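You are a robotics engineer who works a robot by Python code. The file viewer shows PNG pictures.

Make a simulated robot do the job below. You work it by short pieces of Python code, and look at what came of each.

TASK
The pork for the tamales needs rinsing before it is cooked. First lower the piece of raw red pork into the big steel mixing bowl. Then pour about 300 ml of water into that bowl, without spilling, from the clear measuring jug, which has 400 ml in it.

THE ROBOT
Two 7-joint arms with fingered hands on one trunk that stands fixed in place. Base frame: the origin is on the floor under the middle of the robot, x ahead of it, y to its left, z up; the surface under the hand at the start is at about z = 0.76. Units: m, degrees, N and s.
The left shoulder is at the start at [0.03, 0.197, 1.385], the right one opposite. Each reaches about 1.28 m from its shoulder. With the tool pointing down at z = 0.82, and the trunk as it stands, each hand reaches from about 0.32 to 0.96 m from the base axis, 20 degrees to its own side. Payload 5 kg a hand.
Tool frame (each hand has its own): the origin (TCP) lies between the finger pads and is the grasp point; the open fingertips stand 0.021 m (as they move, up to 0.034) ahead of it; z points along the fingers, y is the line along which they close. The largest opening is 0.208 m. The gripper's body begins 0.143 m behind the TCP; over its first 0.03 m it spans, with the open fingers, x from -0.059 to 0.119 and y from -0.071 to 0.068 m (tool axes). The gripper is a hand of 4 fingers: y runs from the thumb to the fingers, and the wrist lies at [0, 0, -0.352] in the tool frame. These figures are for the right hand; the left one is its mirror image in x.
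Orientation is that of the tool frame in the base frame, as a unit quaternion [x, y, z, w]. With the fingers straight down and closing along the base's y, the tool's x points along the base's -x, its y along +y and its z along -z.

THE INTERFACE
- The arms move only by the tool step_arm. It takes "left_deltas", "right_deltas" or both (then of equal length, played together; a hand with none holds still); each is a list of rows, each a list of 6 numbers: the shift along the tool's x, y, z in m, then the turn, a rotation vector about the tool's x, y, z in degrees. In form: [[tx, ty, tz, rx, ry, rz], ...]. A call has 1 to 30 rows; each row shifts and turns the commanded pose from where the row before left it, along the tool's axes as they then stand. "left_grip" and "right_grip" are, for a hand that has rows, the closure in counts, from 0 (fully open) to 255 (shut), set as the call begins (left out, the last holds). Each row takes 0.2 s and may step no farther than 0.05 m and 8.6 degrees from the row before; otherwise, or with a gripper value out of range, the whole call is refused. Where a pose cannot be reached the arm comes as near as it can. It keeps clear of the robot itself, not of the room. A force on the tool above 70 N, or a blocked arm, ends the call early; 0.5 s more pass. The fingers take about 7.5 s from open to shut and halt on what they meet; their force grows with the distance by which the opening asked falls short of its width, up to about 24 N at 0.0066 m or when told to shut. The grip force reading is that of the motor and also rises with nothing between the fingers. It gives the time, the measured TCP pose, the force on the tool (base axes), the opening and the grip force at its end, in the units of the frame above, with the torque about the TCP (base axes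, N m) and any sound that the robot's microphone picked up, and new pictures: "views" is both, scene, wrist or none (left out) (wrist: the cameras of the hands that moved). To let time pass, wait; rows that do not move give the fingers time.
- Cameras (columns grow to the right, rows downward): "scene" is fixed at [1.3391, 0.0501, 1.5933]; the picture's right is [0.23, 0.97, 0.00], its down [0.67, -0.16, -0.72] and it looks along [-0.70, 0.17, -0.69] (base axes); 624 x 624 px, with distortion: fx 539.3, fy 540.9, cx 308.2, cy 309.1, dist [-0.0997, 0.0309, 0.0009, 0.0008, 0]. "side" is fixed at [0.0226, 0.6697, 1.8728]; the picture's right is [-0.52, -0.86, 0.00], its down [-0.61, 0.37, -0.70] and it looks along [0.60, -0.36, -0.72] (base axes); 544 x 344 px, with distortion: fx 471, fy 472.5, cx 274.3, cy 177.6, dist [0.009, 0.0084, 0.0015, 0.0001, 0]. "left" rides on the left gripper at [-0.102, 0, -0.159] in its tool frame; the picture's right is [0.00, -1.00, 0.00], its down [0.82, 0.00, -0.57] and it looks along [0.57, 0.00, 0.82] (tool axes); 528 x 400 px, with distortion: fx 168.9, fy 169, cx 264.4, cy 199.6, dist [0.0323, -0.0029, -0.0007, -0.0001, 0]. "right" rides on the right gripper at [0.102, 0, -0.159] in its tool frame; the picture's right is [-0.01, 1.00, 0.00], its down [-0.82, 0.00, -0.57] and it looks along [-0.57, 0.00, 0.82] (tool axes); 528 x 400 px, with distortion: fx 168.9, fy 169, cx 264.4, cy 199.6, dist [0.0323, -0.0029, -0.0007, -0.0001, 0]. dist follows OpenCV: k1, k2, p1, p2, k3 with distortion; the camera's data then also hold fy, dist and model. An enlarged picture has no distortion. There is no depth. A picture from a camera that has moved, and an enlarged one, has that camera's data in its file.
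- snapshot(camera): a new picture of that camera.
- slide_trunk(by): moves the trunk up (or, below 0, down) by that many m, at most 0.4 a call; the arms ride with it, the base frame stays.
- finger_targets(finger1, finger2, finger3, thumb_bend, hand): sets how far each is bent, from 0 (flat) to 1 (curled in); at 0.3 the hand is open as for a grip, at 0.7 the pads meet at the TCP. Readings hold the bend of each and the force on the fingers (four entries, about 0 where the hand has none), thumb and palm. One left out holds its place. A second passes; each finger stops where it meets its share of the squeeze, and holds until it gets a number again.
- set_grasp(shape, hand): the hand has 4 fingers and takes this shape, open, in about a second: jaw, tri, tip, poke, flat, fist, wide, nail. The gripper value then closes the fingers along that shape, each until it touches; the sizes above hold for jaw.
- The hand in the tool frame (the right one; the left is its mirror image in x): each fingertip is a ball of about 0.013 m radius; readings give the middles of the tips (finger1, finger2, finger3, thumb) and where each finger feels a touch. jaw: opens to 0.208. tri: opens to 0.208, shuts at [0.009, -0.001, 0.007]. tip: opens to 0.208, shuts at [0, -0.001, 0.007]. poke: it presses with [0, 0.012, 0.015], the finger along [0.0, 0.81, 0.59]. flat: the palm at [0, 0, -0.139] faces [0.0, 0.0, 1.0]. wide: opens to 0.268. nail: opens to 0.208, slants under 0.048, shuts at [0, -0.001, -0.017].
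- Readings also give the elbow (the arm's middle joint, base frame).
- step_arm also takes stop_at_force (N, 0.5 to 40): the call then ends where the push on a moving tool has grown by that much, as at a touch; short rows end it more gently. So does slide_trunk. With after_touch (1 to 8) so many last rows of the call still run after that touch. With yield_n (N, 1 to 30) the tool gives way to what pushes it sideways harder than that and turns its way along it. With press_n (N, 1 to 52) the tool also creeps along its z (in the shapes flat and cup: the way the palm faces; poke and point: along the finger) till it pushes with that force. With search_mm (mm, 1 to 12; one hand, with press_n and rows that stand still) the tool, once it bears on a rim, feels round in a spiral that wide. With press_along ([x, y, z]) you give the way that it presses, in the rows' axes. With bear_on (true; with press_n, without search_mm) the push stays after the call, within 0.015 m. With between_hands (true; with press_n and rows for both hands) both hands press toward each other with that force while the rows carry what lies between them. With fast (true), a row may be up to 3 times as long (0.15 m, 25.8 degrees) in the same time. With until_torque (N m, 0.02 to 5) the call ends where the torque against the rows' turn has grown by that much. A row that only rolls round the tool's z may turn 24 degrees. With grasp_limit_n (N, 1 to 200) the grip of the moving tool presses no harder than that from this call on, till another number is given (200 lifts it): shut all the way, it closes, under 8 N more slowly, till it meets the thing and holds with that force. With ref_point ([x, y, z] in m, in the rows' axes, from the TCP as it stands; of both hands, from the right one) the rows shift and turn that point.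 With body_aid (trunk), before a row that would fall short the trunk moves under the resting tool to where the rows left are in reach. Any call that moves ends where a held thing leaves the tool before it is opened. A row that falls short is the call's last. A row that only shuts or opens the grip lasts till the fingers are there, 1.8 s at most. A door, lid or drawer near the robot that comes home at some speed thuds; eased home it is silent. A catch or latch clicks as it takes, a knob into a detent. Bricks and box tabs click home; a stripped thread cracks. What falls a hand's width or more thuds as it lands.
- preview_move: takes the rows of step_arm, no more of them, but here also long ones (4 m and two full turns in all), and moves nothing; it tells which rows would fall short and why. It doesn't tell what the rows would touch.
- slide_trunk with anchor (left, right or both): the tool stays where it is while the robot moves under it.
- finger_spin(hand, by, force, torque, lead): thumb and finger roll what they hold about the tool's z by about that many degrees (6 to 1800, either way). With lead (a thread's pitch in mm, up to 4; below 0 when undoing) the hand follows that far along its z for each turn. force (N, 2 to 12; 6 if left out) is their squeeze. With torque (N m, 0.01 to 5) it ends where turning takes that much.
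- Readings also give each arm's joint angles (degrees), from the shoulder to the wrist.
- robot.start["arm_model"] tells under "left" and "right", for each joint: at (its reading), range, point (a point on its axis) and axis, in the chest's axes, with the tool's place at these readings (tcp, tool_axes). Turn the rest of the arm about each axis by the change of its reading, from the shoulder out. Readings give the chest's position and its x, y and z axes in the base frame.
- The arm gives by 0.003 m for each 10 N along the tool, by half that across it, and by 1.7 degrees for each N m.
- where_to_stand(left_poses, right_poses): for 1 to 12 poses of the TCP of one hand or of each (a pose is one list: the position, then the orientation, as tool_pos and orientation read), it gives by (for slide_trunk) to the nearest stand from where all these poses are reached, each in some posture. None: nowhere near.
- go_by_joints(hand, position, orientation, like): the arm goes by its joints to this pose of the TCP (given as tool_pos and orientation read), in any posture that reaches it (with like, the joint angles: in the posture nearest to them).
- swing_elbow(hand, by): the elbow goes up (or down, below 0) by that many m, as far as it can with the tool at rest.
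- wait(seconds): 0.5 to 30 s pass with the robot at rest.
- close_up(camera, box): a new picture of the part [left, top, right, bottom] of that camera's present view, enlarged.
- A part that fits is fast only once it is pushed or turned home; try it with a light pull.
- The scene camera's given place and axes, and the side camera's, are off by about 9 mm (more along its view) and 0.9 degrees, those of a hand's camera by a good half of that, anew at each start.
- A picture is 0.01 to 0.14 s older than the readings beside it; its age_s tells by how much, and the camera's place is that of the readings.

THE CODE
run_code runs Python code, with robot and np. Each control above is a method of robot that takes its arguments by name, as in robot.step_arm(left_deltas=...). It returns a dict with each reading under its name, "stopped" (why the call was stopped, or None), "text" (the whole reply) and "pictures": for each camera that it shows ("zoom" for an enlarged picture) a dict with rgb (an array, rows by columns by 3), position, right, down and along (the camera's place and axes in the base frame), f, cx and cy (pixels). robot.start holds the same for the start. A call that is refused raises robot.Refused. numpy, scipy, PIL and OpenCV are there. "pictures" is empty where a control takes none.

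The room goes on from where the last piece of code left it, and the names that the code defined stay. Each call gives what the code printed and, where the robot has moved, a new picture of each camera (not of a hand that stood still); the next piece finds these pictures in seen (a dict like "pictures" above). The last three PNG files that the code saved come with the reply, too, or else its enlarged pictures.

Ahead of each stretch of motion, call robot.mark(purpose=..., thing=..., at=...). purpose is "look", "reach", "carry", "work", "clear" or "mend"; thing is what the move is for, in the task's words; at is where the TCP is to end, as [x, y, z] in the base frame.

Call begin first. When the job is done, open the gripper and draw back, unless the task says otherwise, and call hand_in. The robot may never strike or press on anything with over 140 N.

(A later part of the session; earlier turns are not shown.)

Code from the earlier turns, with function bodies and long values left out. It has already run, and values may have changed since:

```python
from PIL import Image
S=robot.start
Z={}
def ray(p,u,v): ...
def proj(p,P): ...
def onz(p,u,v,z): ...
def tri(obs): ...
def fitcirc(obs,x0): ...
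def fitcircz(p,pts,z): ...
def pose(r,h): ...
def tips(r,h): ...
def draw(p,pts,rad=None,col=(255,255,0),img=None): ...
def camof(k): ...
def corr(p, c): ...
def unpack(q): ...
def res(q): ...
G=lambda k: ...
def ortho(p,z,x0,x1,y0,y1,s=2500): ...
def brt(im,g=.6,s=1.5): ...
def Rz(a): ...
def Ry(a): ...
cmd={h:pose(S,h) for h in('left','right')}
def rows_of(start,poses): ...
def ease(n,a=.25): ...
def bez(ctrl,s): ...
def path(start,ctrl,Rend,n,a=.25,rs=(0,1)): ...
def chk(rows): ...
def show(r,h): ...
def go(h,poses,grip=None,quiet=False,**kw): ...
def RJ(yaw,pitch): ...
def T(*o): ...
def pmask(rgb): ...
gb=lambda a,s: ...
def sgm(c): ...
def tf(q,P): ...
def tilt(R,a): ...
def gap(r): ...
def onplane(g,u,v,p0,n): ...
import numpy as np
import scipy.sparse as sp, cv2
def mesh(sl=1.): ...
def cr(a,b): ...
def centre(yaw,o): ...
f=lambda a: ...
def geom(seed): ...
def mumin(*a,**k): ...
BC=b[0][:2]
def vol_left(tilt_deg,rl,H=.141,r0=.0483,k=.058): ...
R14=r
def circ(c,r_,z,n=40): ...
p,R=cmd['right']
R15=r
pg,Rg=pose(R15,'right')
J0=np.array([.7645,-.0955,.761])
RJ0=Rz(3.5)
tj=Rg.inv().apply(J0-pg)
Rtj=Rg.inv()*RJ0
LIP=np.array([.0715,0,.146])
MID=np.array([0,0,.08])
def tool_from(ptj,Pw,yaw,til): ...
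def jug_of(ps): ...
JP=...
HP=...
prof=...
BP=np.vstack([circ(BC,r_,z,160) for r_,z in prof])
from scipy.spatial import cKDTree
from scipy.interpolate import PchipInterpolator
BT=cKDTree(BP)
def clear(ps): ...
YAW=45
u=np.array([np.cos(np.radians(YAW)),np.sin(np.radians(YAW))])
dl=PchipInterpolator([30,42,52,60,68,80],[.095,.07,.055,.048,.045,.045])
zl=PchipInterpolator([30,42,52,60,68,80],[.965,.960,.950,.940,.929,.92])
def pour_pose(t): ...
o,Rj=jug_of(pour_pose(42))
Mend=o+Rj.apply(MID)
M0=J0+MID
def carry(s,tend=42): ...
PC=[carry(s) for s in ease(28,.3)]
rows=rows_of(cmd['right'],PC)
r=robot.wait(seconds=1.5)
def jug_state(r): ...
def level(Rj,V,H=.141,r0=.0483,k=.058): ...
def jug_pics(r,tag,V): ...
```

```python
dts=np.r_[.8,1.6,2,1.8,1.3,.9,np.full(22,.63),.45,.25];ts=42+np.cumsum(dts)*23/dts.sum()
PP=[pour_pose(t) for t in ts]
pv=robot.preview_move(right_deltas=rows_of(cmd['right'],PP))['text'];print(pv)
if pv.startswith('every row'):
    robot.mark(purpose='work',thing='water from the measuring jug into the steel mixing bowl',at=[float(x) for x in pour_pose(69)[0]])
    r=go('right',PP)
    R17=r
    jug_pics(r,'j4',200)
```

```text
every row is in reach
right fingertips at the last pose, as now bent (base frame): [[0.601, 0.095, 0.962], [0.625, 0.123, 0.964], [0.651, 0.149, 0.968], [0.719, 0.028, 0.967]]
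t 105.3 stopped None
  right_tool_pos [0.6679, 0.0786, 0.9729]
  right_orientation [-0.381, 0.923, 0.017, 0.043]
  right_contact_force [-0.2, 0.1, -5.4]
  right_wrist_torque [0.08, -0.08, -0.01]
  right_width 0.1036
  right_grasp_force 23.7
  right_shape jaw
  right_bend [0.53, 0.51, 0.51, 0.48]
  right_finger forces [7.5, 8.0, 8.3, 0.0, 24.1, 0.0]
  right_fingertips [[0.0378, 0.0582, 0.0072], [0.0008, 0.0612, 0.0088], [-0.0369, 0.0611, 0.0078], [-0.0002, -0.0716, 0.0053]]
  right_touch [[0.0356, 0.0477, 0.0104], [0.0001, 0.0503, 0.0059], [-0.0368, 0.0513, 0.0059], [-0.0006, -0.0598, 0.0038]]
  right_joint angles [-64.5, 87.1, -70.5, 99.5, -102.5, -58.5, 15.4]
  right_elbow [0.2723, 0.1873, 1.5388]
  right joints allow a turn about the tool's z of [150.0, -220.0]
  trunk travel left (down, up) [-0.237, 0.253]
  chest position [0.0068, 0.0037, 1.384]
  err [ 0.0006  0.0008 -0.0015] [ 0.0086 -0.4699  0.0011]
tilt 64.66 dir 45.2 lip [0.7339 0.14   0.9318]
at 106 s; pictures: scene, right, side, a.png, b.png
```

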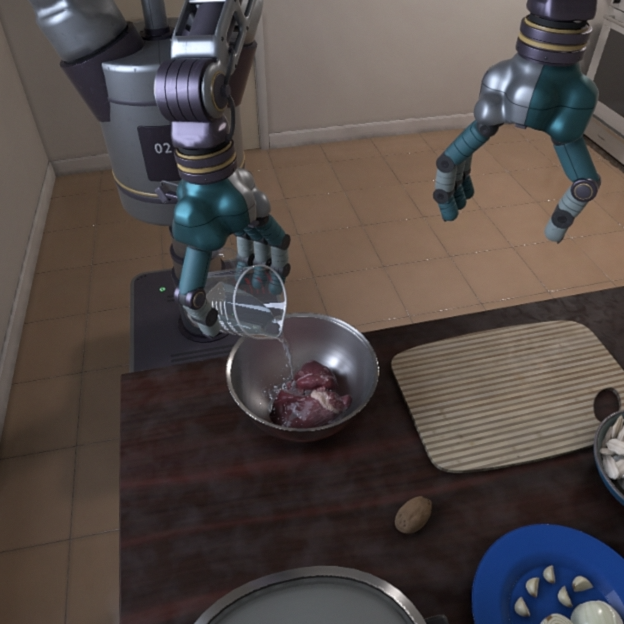

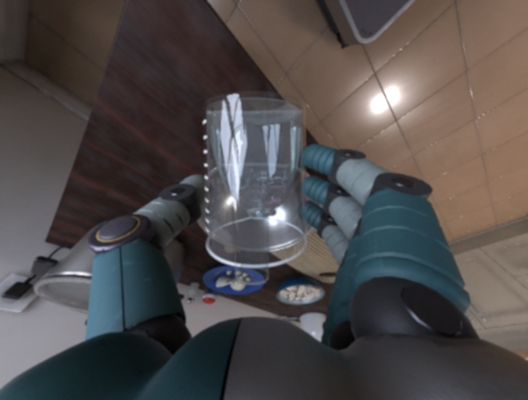

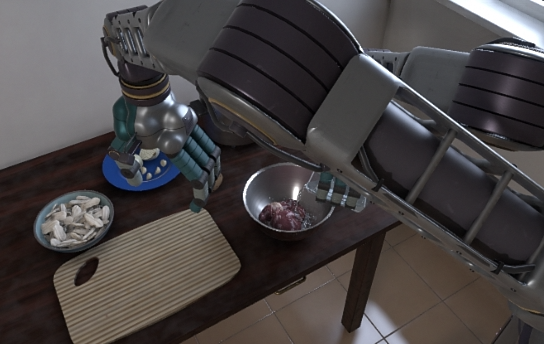

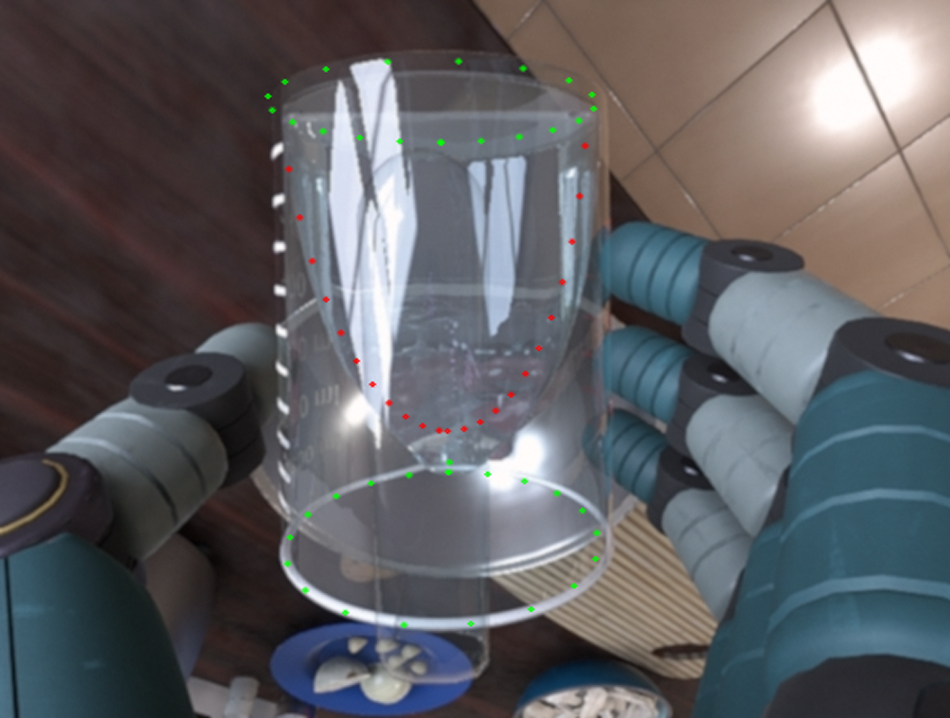

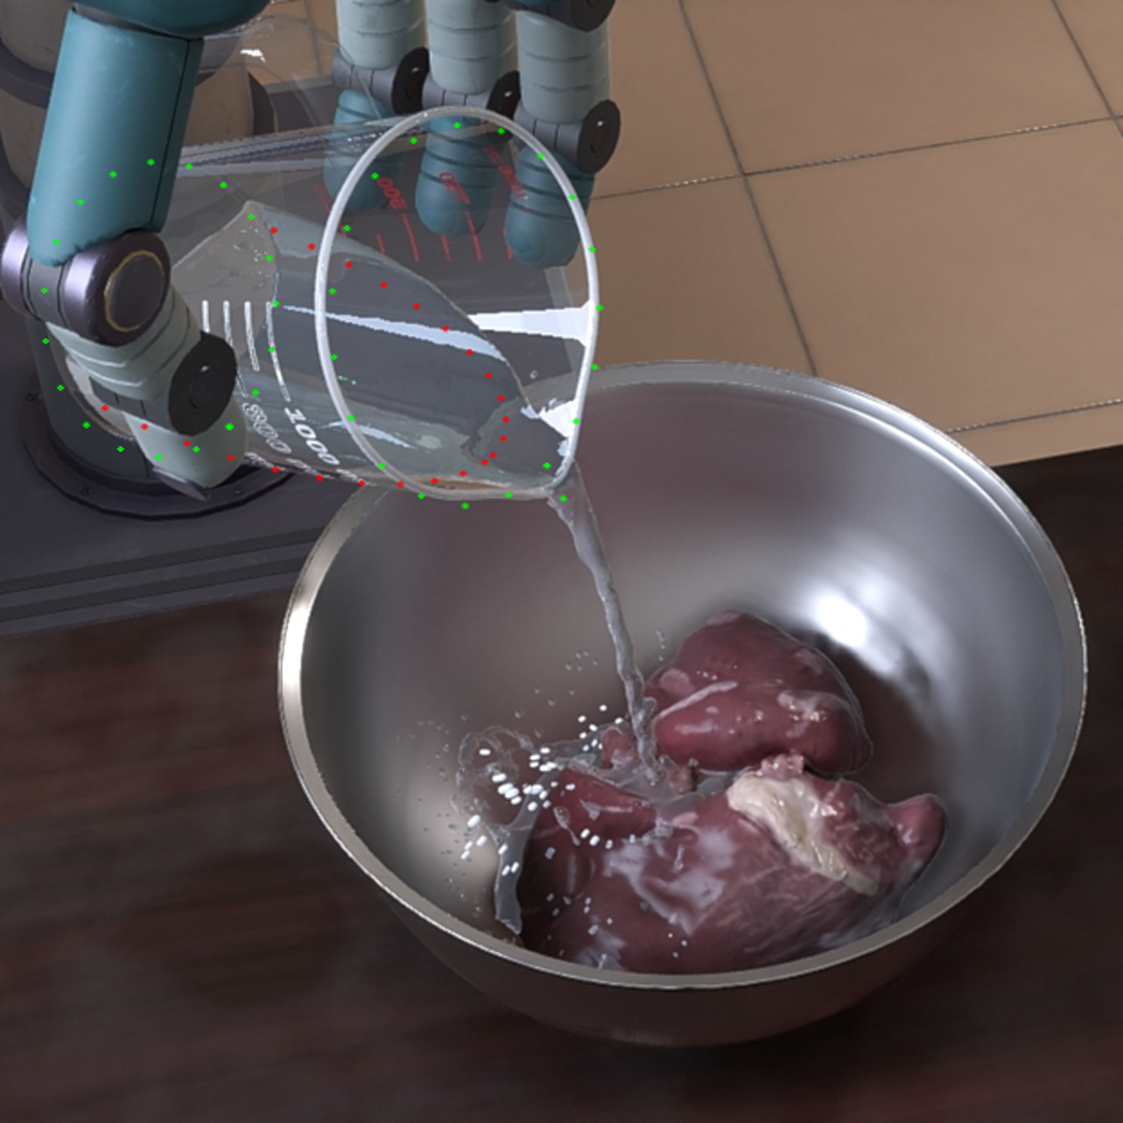

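```python
r=robot.wait(seconds=2.5);print(r['t'],r['right_mean force'],r['right_wrist_torque']);R18=r
jug_pics(r,'j5',200)
```

```text
111.9 [0.08, -0.02, -3.76] [0.03, 0.02, 0.01]
tilt 64.66 dir 45.2 lip [0.7337 0.1401 0.9322]
at 112 s; pictures: scene, side, a.png, b.png
```

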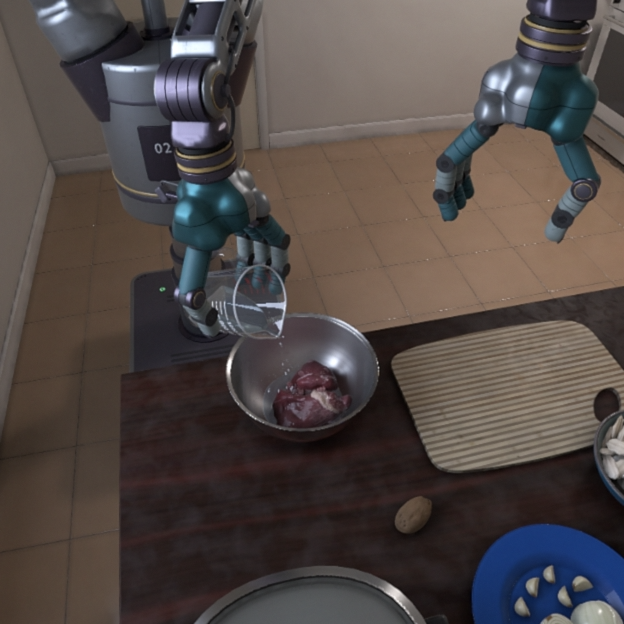

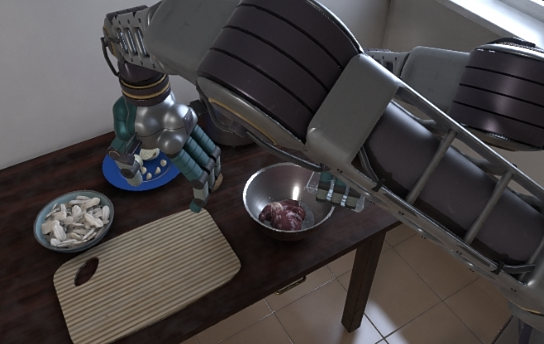

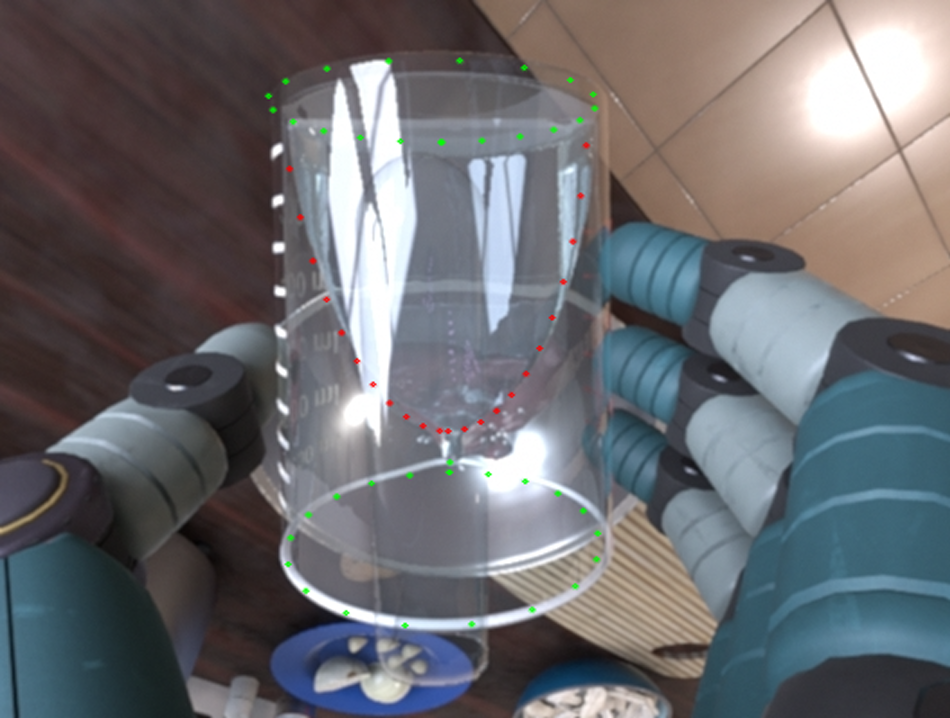

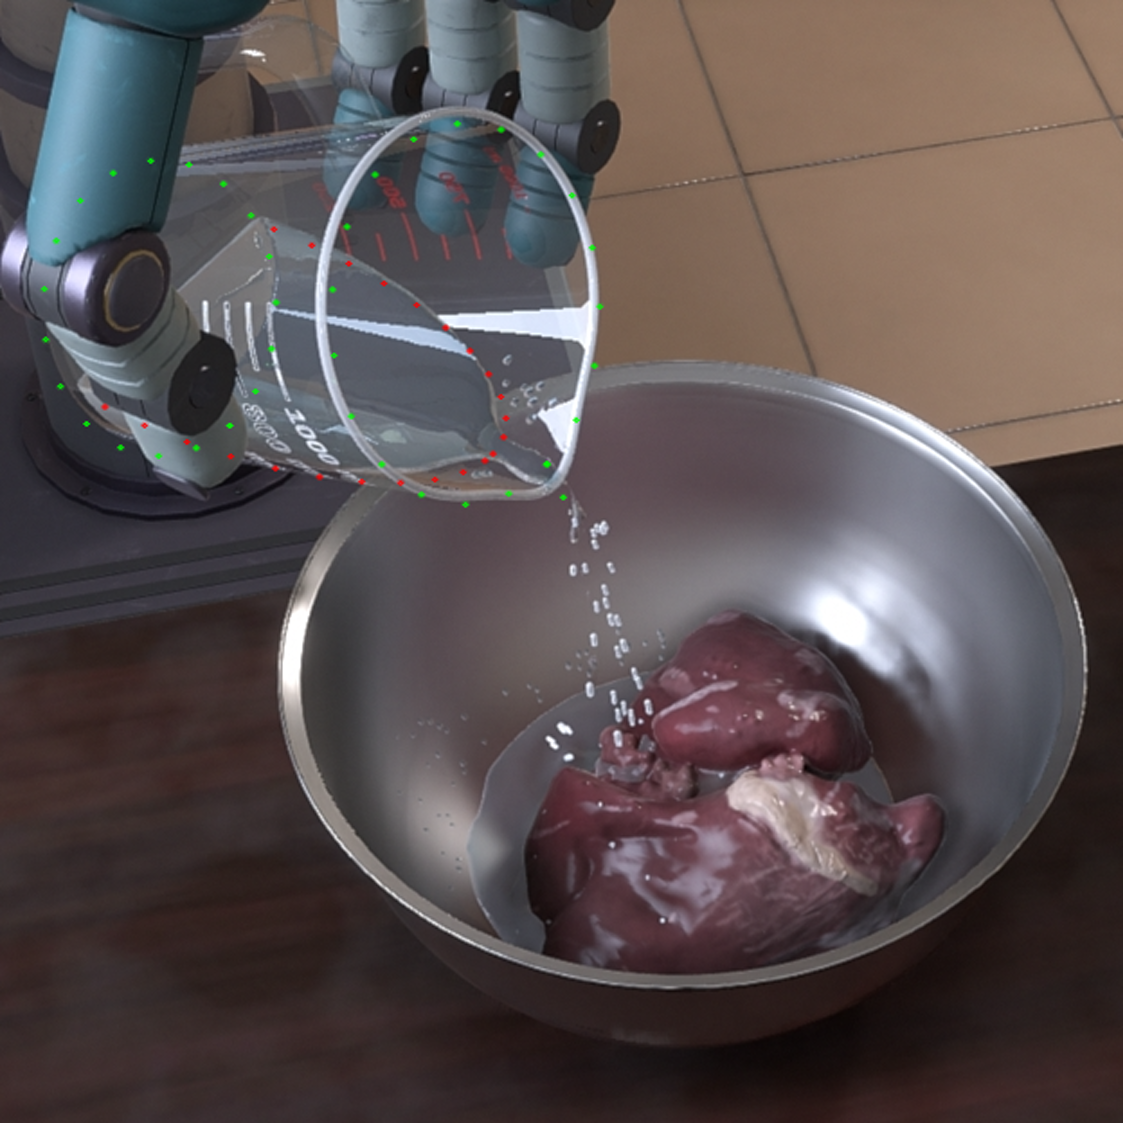

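```python
from scipy.optimize import brentq
rl=brentq(lambda x:vol_left(64.66,x)-203,.05,.08);print(rl,[(t,round(vol_left(t,rl))) for t in(70,70.5,71,71.5,72)])
PP=[pour_pose(65+6.1*s) for s in ease(12,.25)]
r=go('right',PP+[PP[-1]]*8,quiet=True);print(r['stopped'])
r=robot.wait(seconds=2);print(r['t'],r['right_mean force'],r['right_wrist_torque']);R19=r
jug_pics(r,'j6',100)
```

```text
0.06487270236830528 [(70, 114), (70.5, 107), (71, 100), (71.5, 93), (72, 86)]
None
122.4 [0.03, -0.28, -2.86] [0.06, -0.02, 0.03]
tilt 71.15 dir 45.0 lip [0.7332 0.1409 0.9231]
at 123 s; pictures: scene, right, side, a.png, b.png
```

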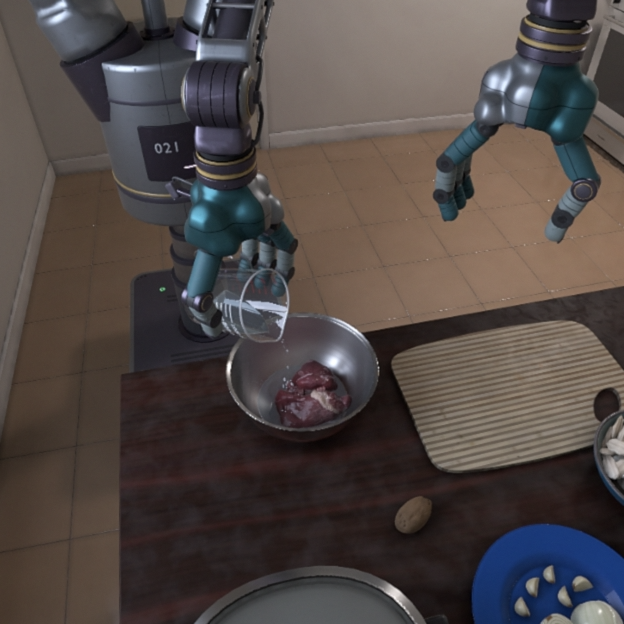

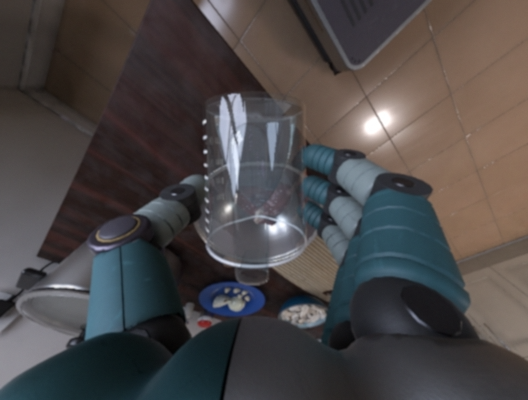

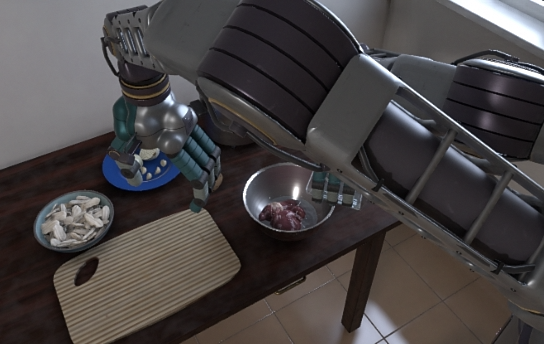

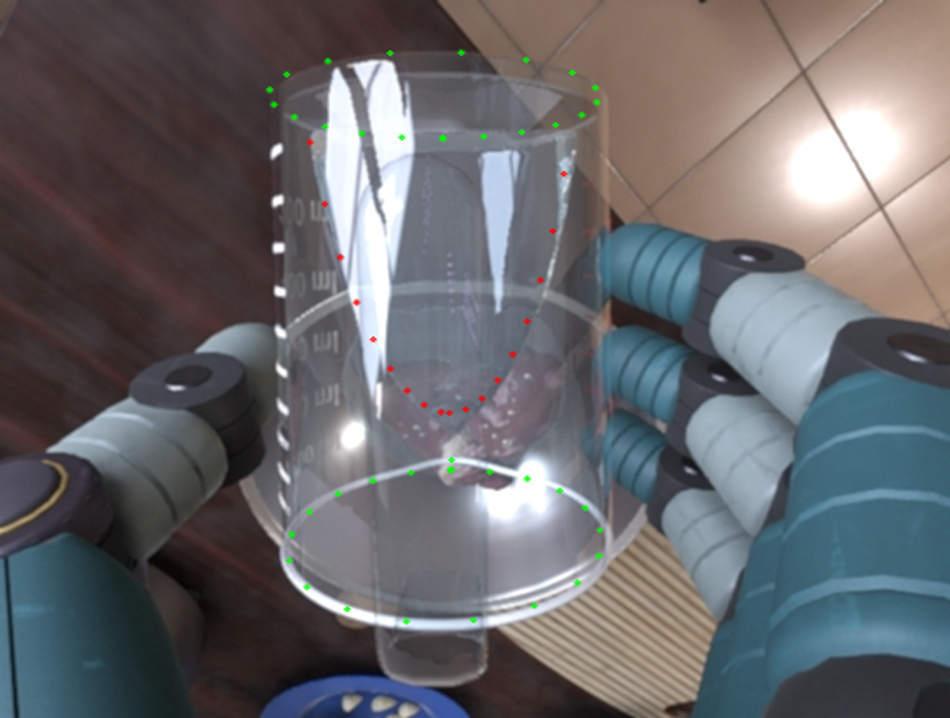

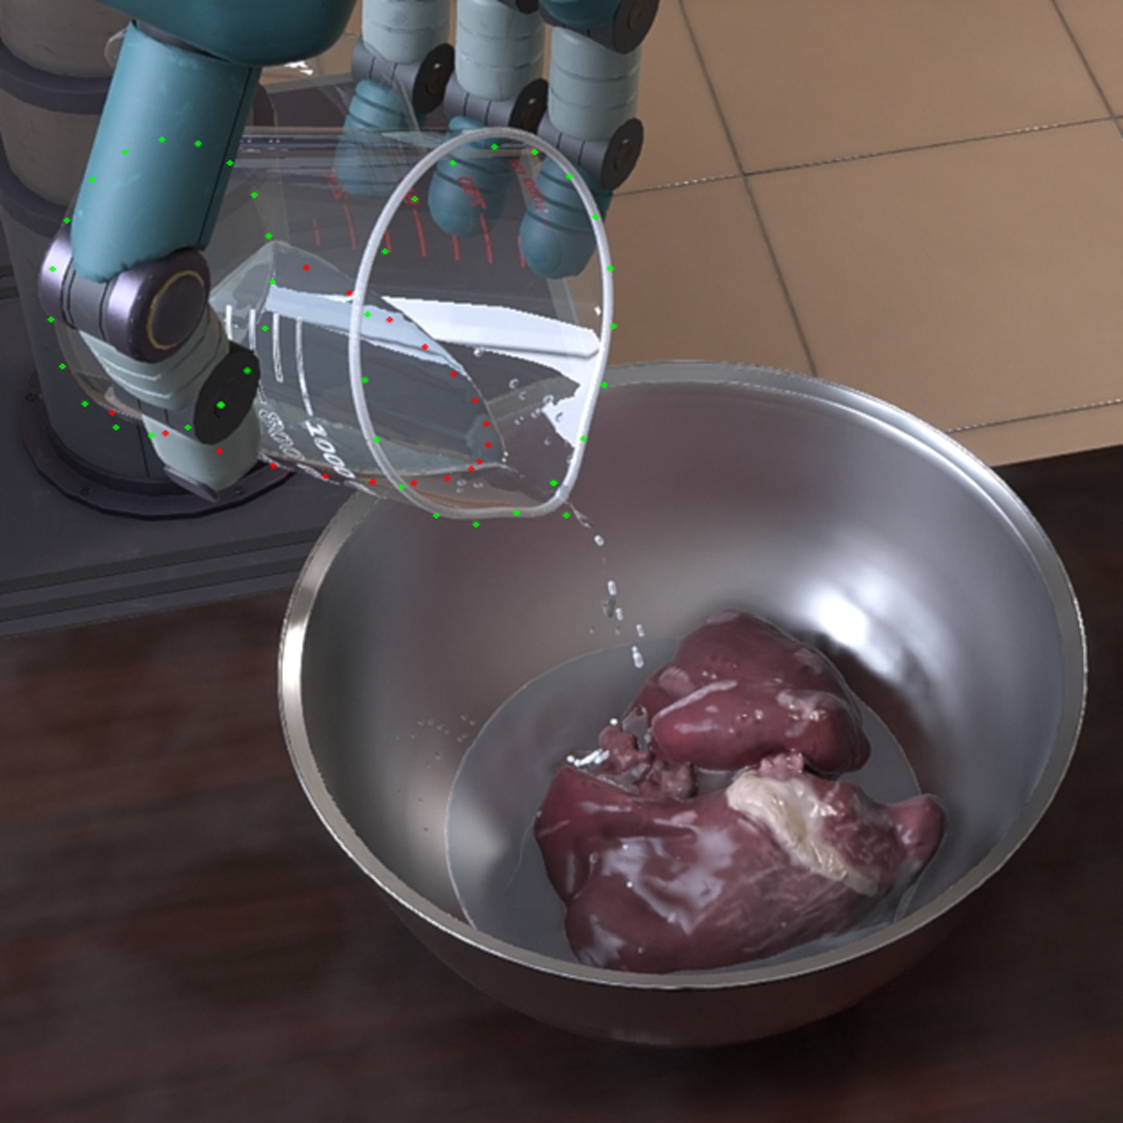

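```python
PP=[pour_pose(t) for t in [71.45,71.8]+[71.8]*9]+[pour_pose(71.8-29.8*s) for s in ease(12,.4)]
r=go('right',PP+[PP[-1]]*4)
R20=r
jug_pics(r,'j7',100)
```

```text
t 132.0 stopped None
  right_tool_pos [0.6436, 0.0561, 0.9618]
  right_orientation [-0.369, 0.898, 0.094, 0.221]
  right_contact_force [-0.1, 0.0, -3.0]
  right_mean force [-0.08, 0.16, -2.45]
  right_wrist_torque [0.06, -0.01, 0.03]
  right_width 0.1036
  right_grasp_force 23.3
  right_shape jaw
  right_bend [0.53, 0.51, 0.51, 0.48]
  right_finger forces [8.6, 7.6, 8.1, 0.1, 24.7, 0.0]
  right_fingertips [[0.0378, 0.0582, 0.0072], [0.0008, 0.0612, 0.0088], [-0.0369, 0.0611, 0.0078], [-0.0002, -0.0716, 0.0053]]
  right_touch [[0.0357, 0.0482, 0.0101], [0.0005, 0.0505, 0.0064], [-0.0372, 0.0515, 0.0064], [0.0007, -0.0595, 0.0031]]
  right_joint angles [-61.7, 79.9, -63.1, 122.1, -63.3, -54.2, -28.8]
  right_elbow [0.2892, 0.1551, 1.5844]
  right joints allow a turn about the tool's z of [360.0, -140.0]
  trunk travel left (down, up) [-0.237, 0.253]
  chest position [0.0064, 0.0033, 1.3837]
  err [ 0.0001  0.0021 -0.0015] [-0.0924  0.1565 -0.2036]
tilt 42.18 dir 44.7 lip [0.7159 0.1237 0.9582]
at 133 s; pictures: scene, right, side, a.png, b.png
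```

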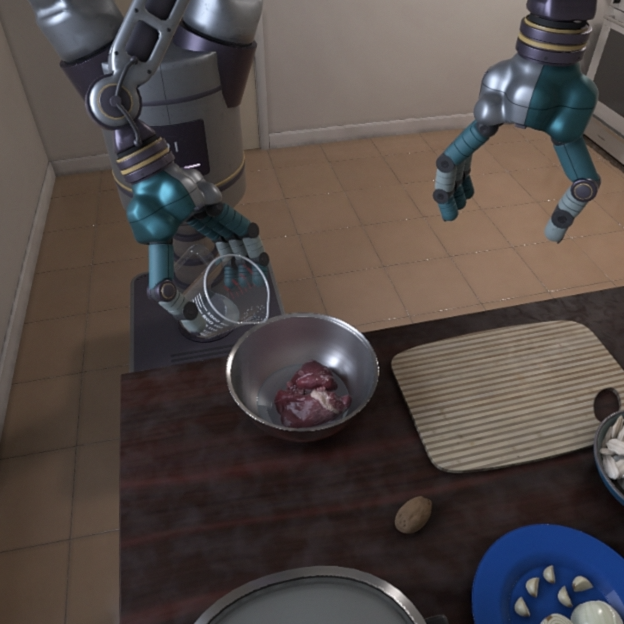

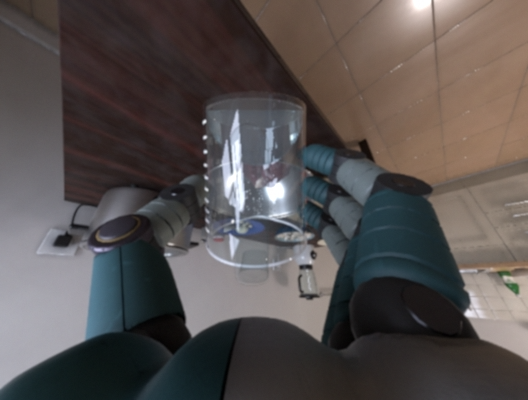

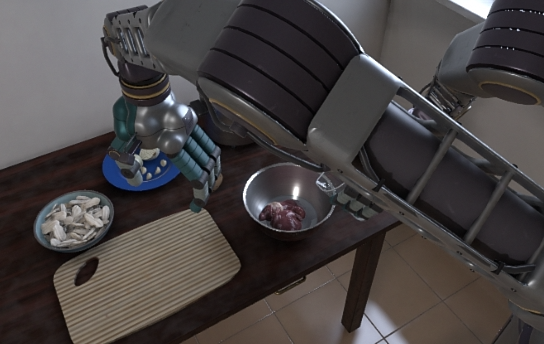

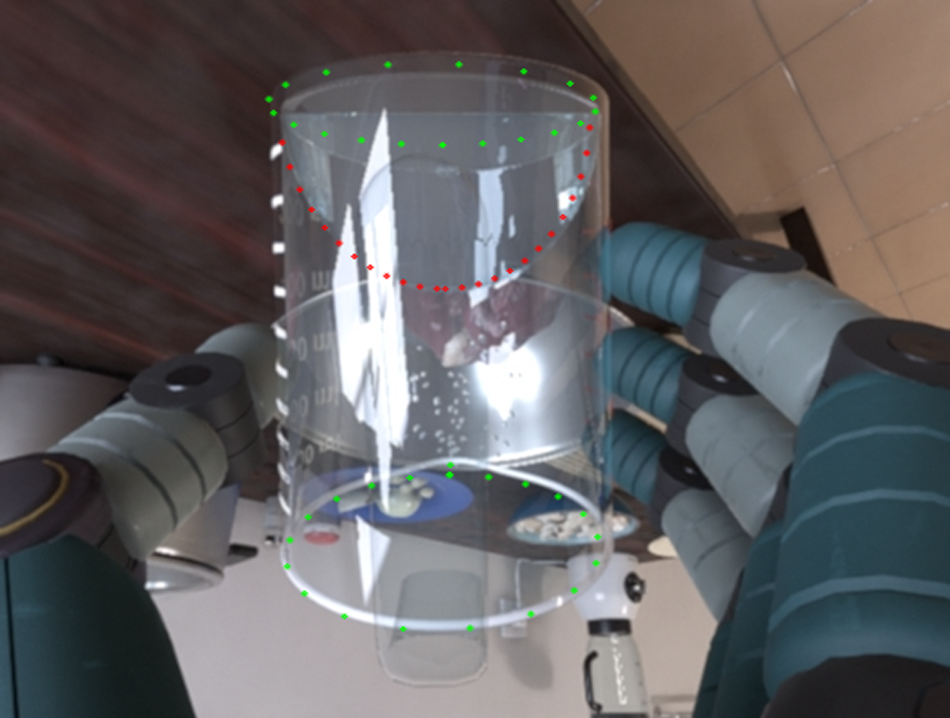

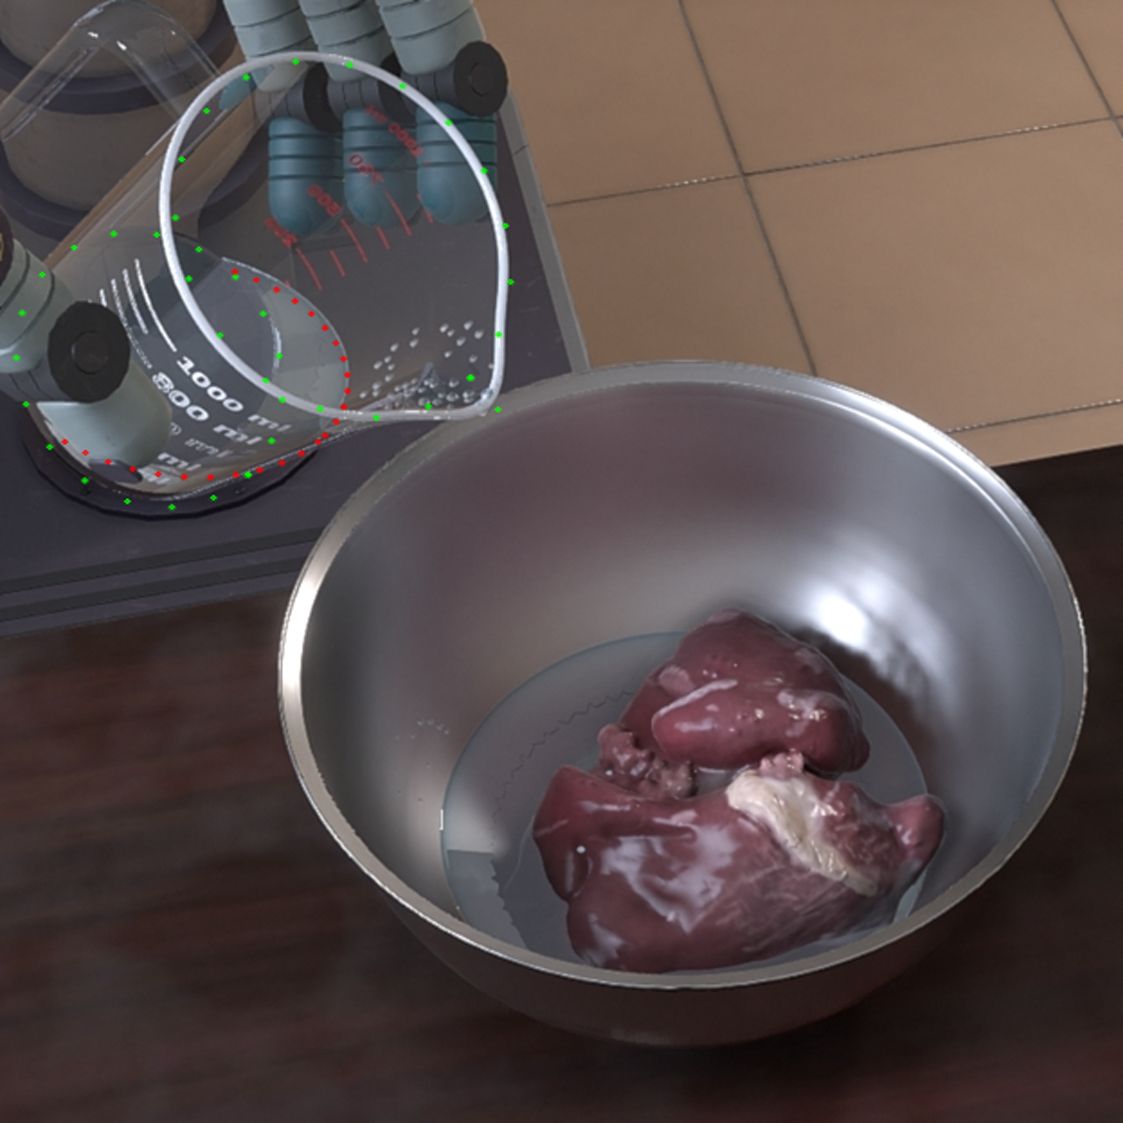

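```python
robot.mark(purpose='carry',thing='clear measuring jug',at=[float(x) for x in pg])
s0=.04
PB=[carry(1-(1-s0)*s) for s in ease(22,.3)]
print(PB[-1][0],chk(rows_of(cmd['right'],PB)))
r=go('right',PB,quiet=True);print(r['stopped'],r['right_tool_pos'],r['right_contact_force'])
if not r['stopped']:
    p,R=cmd['right']
    r=go('right',[(p+[0,0,-.0012*i],R) for i in range(1,13)],stop_at_force=2.5)
R21=r
Z['j8_right']=robot.close_up(camera='right',box=[150,75,370,240])['pictures']['zoom']
```

```text
[ 0.7593 -0.0925  0.8531] (22, np.float64(0.016515075570706285), np.float64(4.977424805354473))
None [0.7597, -0.0928, 0.8524] [-0.3, -0.7, -3.1]
t 140.1 stopped stopped in row 9 (right hand): the force on the tool changed by as much as was asked; the commanded pose now lies on the row's line, as far along as the tool got
  right_tool_pos [0.7574, -0.0901, 0.8449]
  right_orientation [-0.025, 0.818, 0.02, 0.574]
  right_contact_force [-0.7, -0.4, -0.9]
  right_wrist_torque [-0.01, -0.05, -0.01]
  right_width 0.1035
  right_grasp_force 23.7
  right_shape jaw
  right_bend [0.53, 0.51, 0.52, 0.48]
  right_finger forces [8.7, 7.4, 8.2, 0.0, 24.7, 0.0]
  right_fingertips [[0.0378, 0.0582, 0.0072], [0.0008, 0.0612, 0.0088], [-0.0369, 0.0611, 0.0078], [-0.0002, -0.0716, 0.0053]]
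  right_touch [[0.0368, 0.0483, 0.0089], [-0.0005, 0.051, 0.0052], [-0.0375, 0.0514, 0.0062], [-0.0002, -0.0601, 0.0032]]
  right_joint angles [-30.9, 95.6, -33.6, 113.1, 17.6, -81.1, -67.3]
  right_elbow [0.4501, 0.0397, 1.3848]
  right joints allow a turn about the tool's z of [360.0, -130.0]
  trunk travel left (down, up) [-0.238, 0.252]
  chest position [0.0066, 0.0043, 1.3826]
  stopped in row 9 (right hand) the force on the tool changed by as much as was asked; the commanded pose now lies on the row's line, as far along as the tool got
  err [-0.0019  0.0024  0.0062] [ 0.0052 -0.1595  0.0006]
at 140 s; pictures: scene, right, side, 151_zoom.png
```

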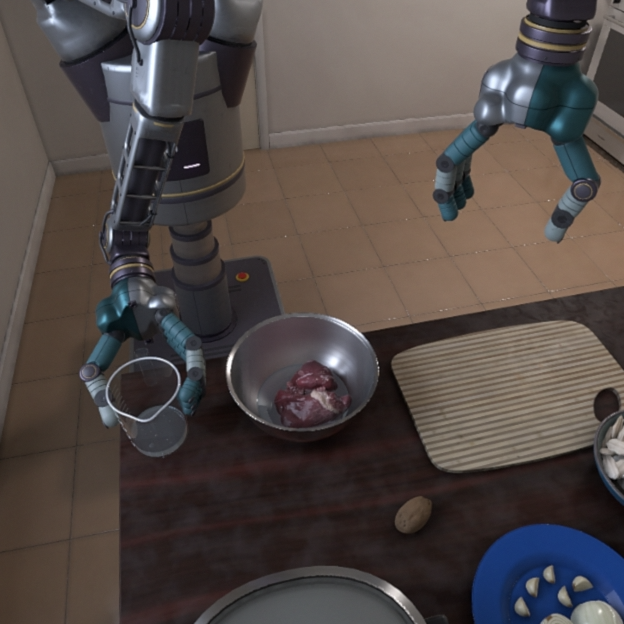

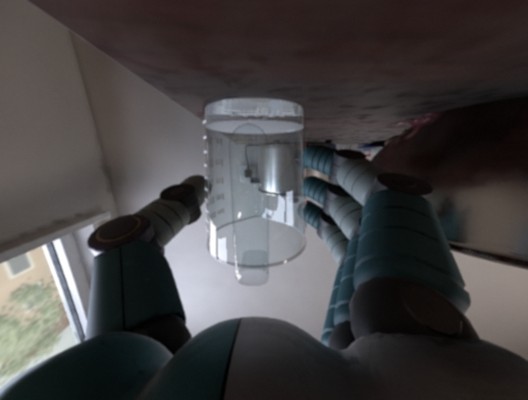

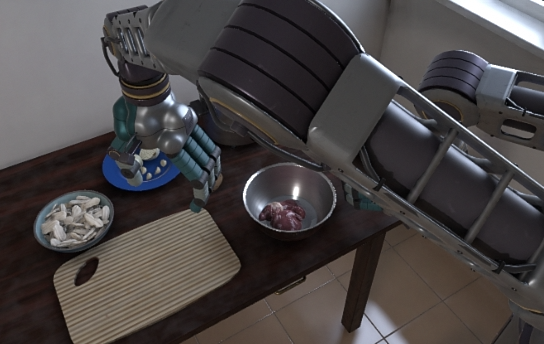

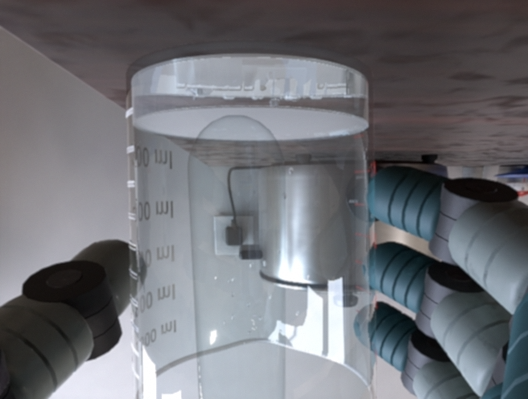

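```python
Z['j9_right']=robot.close_up(camera='right',box=[195,88,315,178])['pictures']['zoom']
Z['j9_scene']=robot.close_up(camera='scene',box=[85,335,215,465])['pictures']['zoom']
Image.fromarray(brt(Z['j9_right']['rgb'],.9,2)).save('a.png')
Image.fromarray(brt(Z['j9_scene']['rgb'],.75,1.5)).save('b.png')
def unwrap(g,c):
    # columns: angle round the jug, rows: height (0.25 mm per px)
    th=np.radians(np.arange(0,360,.35));zz=np.arange(.83,.755,-.00025);TH,ZZ=np.meshgrid(th,zz);rr=.0483+.058*(ZZ-.765)
    uv=proj(g,np.c_[(c[0]+rr*np.cos(TH)).ravel(),(c[1]+rr*np.sin(TH)).ravel(),ZZ.ravel()]).astype(np.float32)
    im=cv2.remap(np.ascontiguousarray(g['rgb']),uv[:,0].reshape(TH.shape),uv[:,1].reshape(TH.shape),cv2.INTER_CUBIC)
    for z in np.arange(.76,.83,.01):
        v=int(round((.83-z)/.00025));cv2.line(im,(0,v),(12,v),(255,255,0),1);cv2.putText(im,'%.2f'%z,(14,v+4),0,.4,(255,255,0),1)
    return im
Image.fromarray(np.vstack([unwrap(G('j2_right'),J0[:2]+[-.002,.001]),unwrap(G('j9_right'),jug_of(pose(R21,'right'))[0][:2]+[-.002,.001])])).save('c.png')
```

```text
at 144 s; pictures: a.png, b.png, c.png
```

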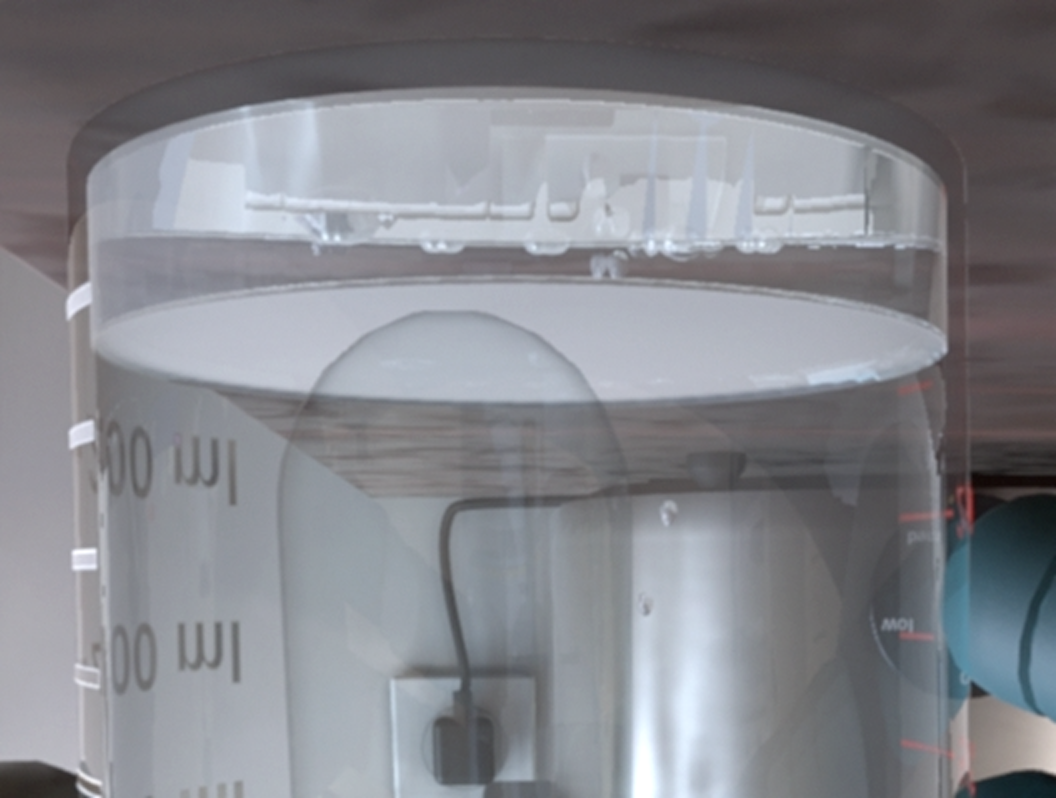

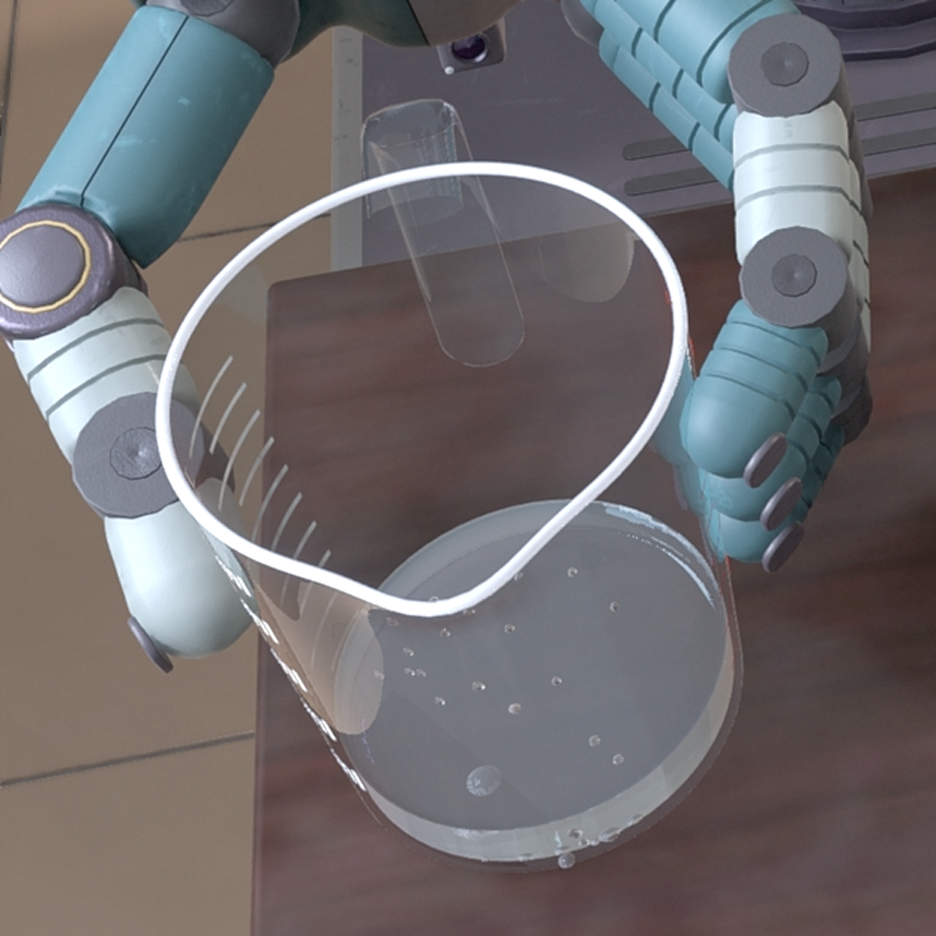

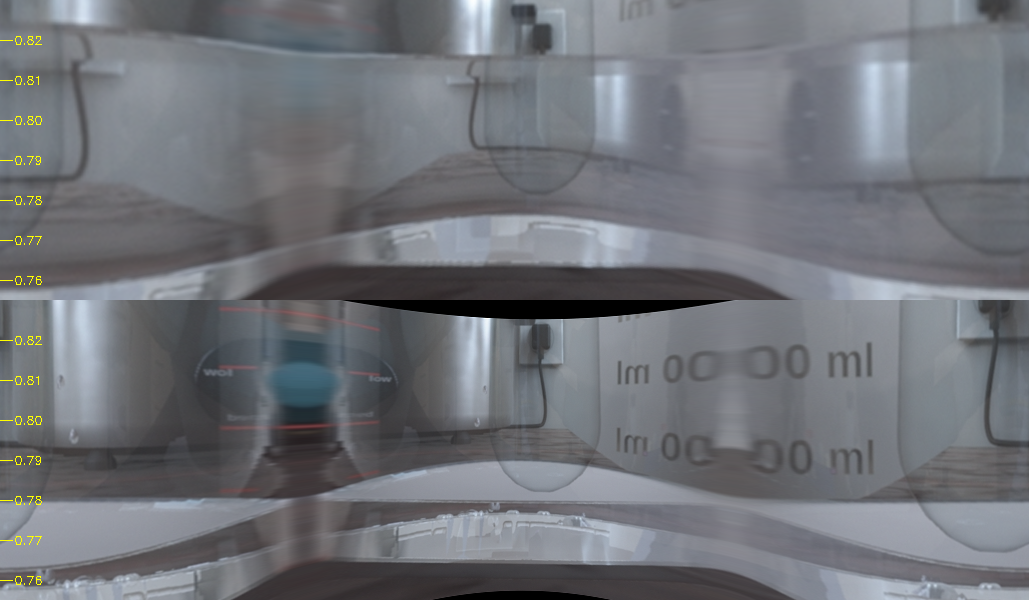

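```python
p,R=cmd['right']
END=np.array([.60,-.115,1.0])
robot.mark(purpose='clear',thing='clear measuring jug',at=[float(x) for x in END])
r=go('right',[(p,R)],grip=55,quiet=True);print(r['stopped'],r['right_width'],r['right_finger forces'])
if r['right_width']>.14:
    PP=path(cmd['right'],[p-R.apply([0,0,.13]),END],RJ(3.7,30),12,a=.35,rs=(.3,1))
    r=go('right',PP)
Z['f_scene']=robot.close_up(camera='scene',box=[90,250,400,560])['pictures']['zoom']
Z['f_side']=robot.close_up(camera='side',box=[215,150,385,260])['pictures']['zoom']
a=S['pictures']['scene']['rgb'];b=robot.snapshot(camera='scene')['pictures']['scene']['rgb']
Image.fromarray(np.hstack([a[280:],b[280:]])).save('cmp.png')
Image.fromarray(brt(Z['f_scene']['rgb'],.75,1.5)).save('a.png')
Image.fromarray(brt(Z['f_side']['rgb'],.75,1.5)).save('b.png')
```

```text
None 0.162 [0.0, 0.0, 0.0, 0.1, 0.0, 0.0]
t 149.3 stopped None
  right_tool_pos [0.6049, -0.1165, 0.9953]
  right_orientation [-0.028, 0.865, 0.015, 0.5]
  right_contact_force [-1.0, -0.5, 0.0]
  right_wrist_torque [0.02, 0.04, -0.01]
  right_width 0.1621
  right_grasp_force 0.1
  right_shape jaw
  right_bend [0.39, 0.39, 0.39, 0.39]
  right_finger forces [0.1, 0.1, 0.1, 0.1, 0.1, 0.0]
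  right_fingertips [[0.0371, 0.0937, 0.0074], [0.0002, 0.0945, 0.0091], [-0.0372, 0.0941, 0.009], [0.0005, -0.0978, 0.0045]]
  right_joint angles [-41.8, 76.4, -36.6, 147.2, 10.1, -83.7, -63.8]
  right_elbow [0.3997, 0.0536, 1.5605]
  right hand out of reach, approached as far as the arm can row 12 (row 12: joint 4 at its end (1 is at the shoulder); short by 0.005 m and 0.0 degrees)
  right joints allow a turn about the tool's z of [360.0, -90.0]
  trunk travel left (down, up) [-0.238, 0.252]
  chest position [0.0062, 0.0043, 1.3826]
  err [ 0.0049 -0.0015 -0.0047] [-0.1138 -0.0625 -0.0599]
at 150 s; pictures: scene, right, side, cmp.png, a.png, b.png
```

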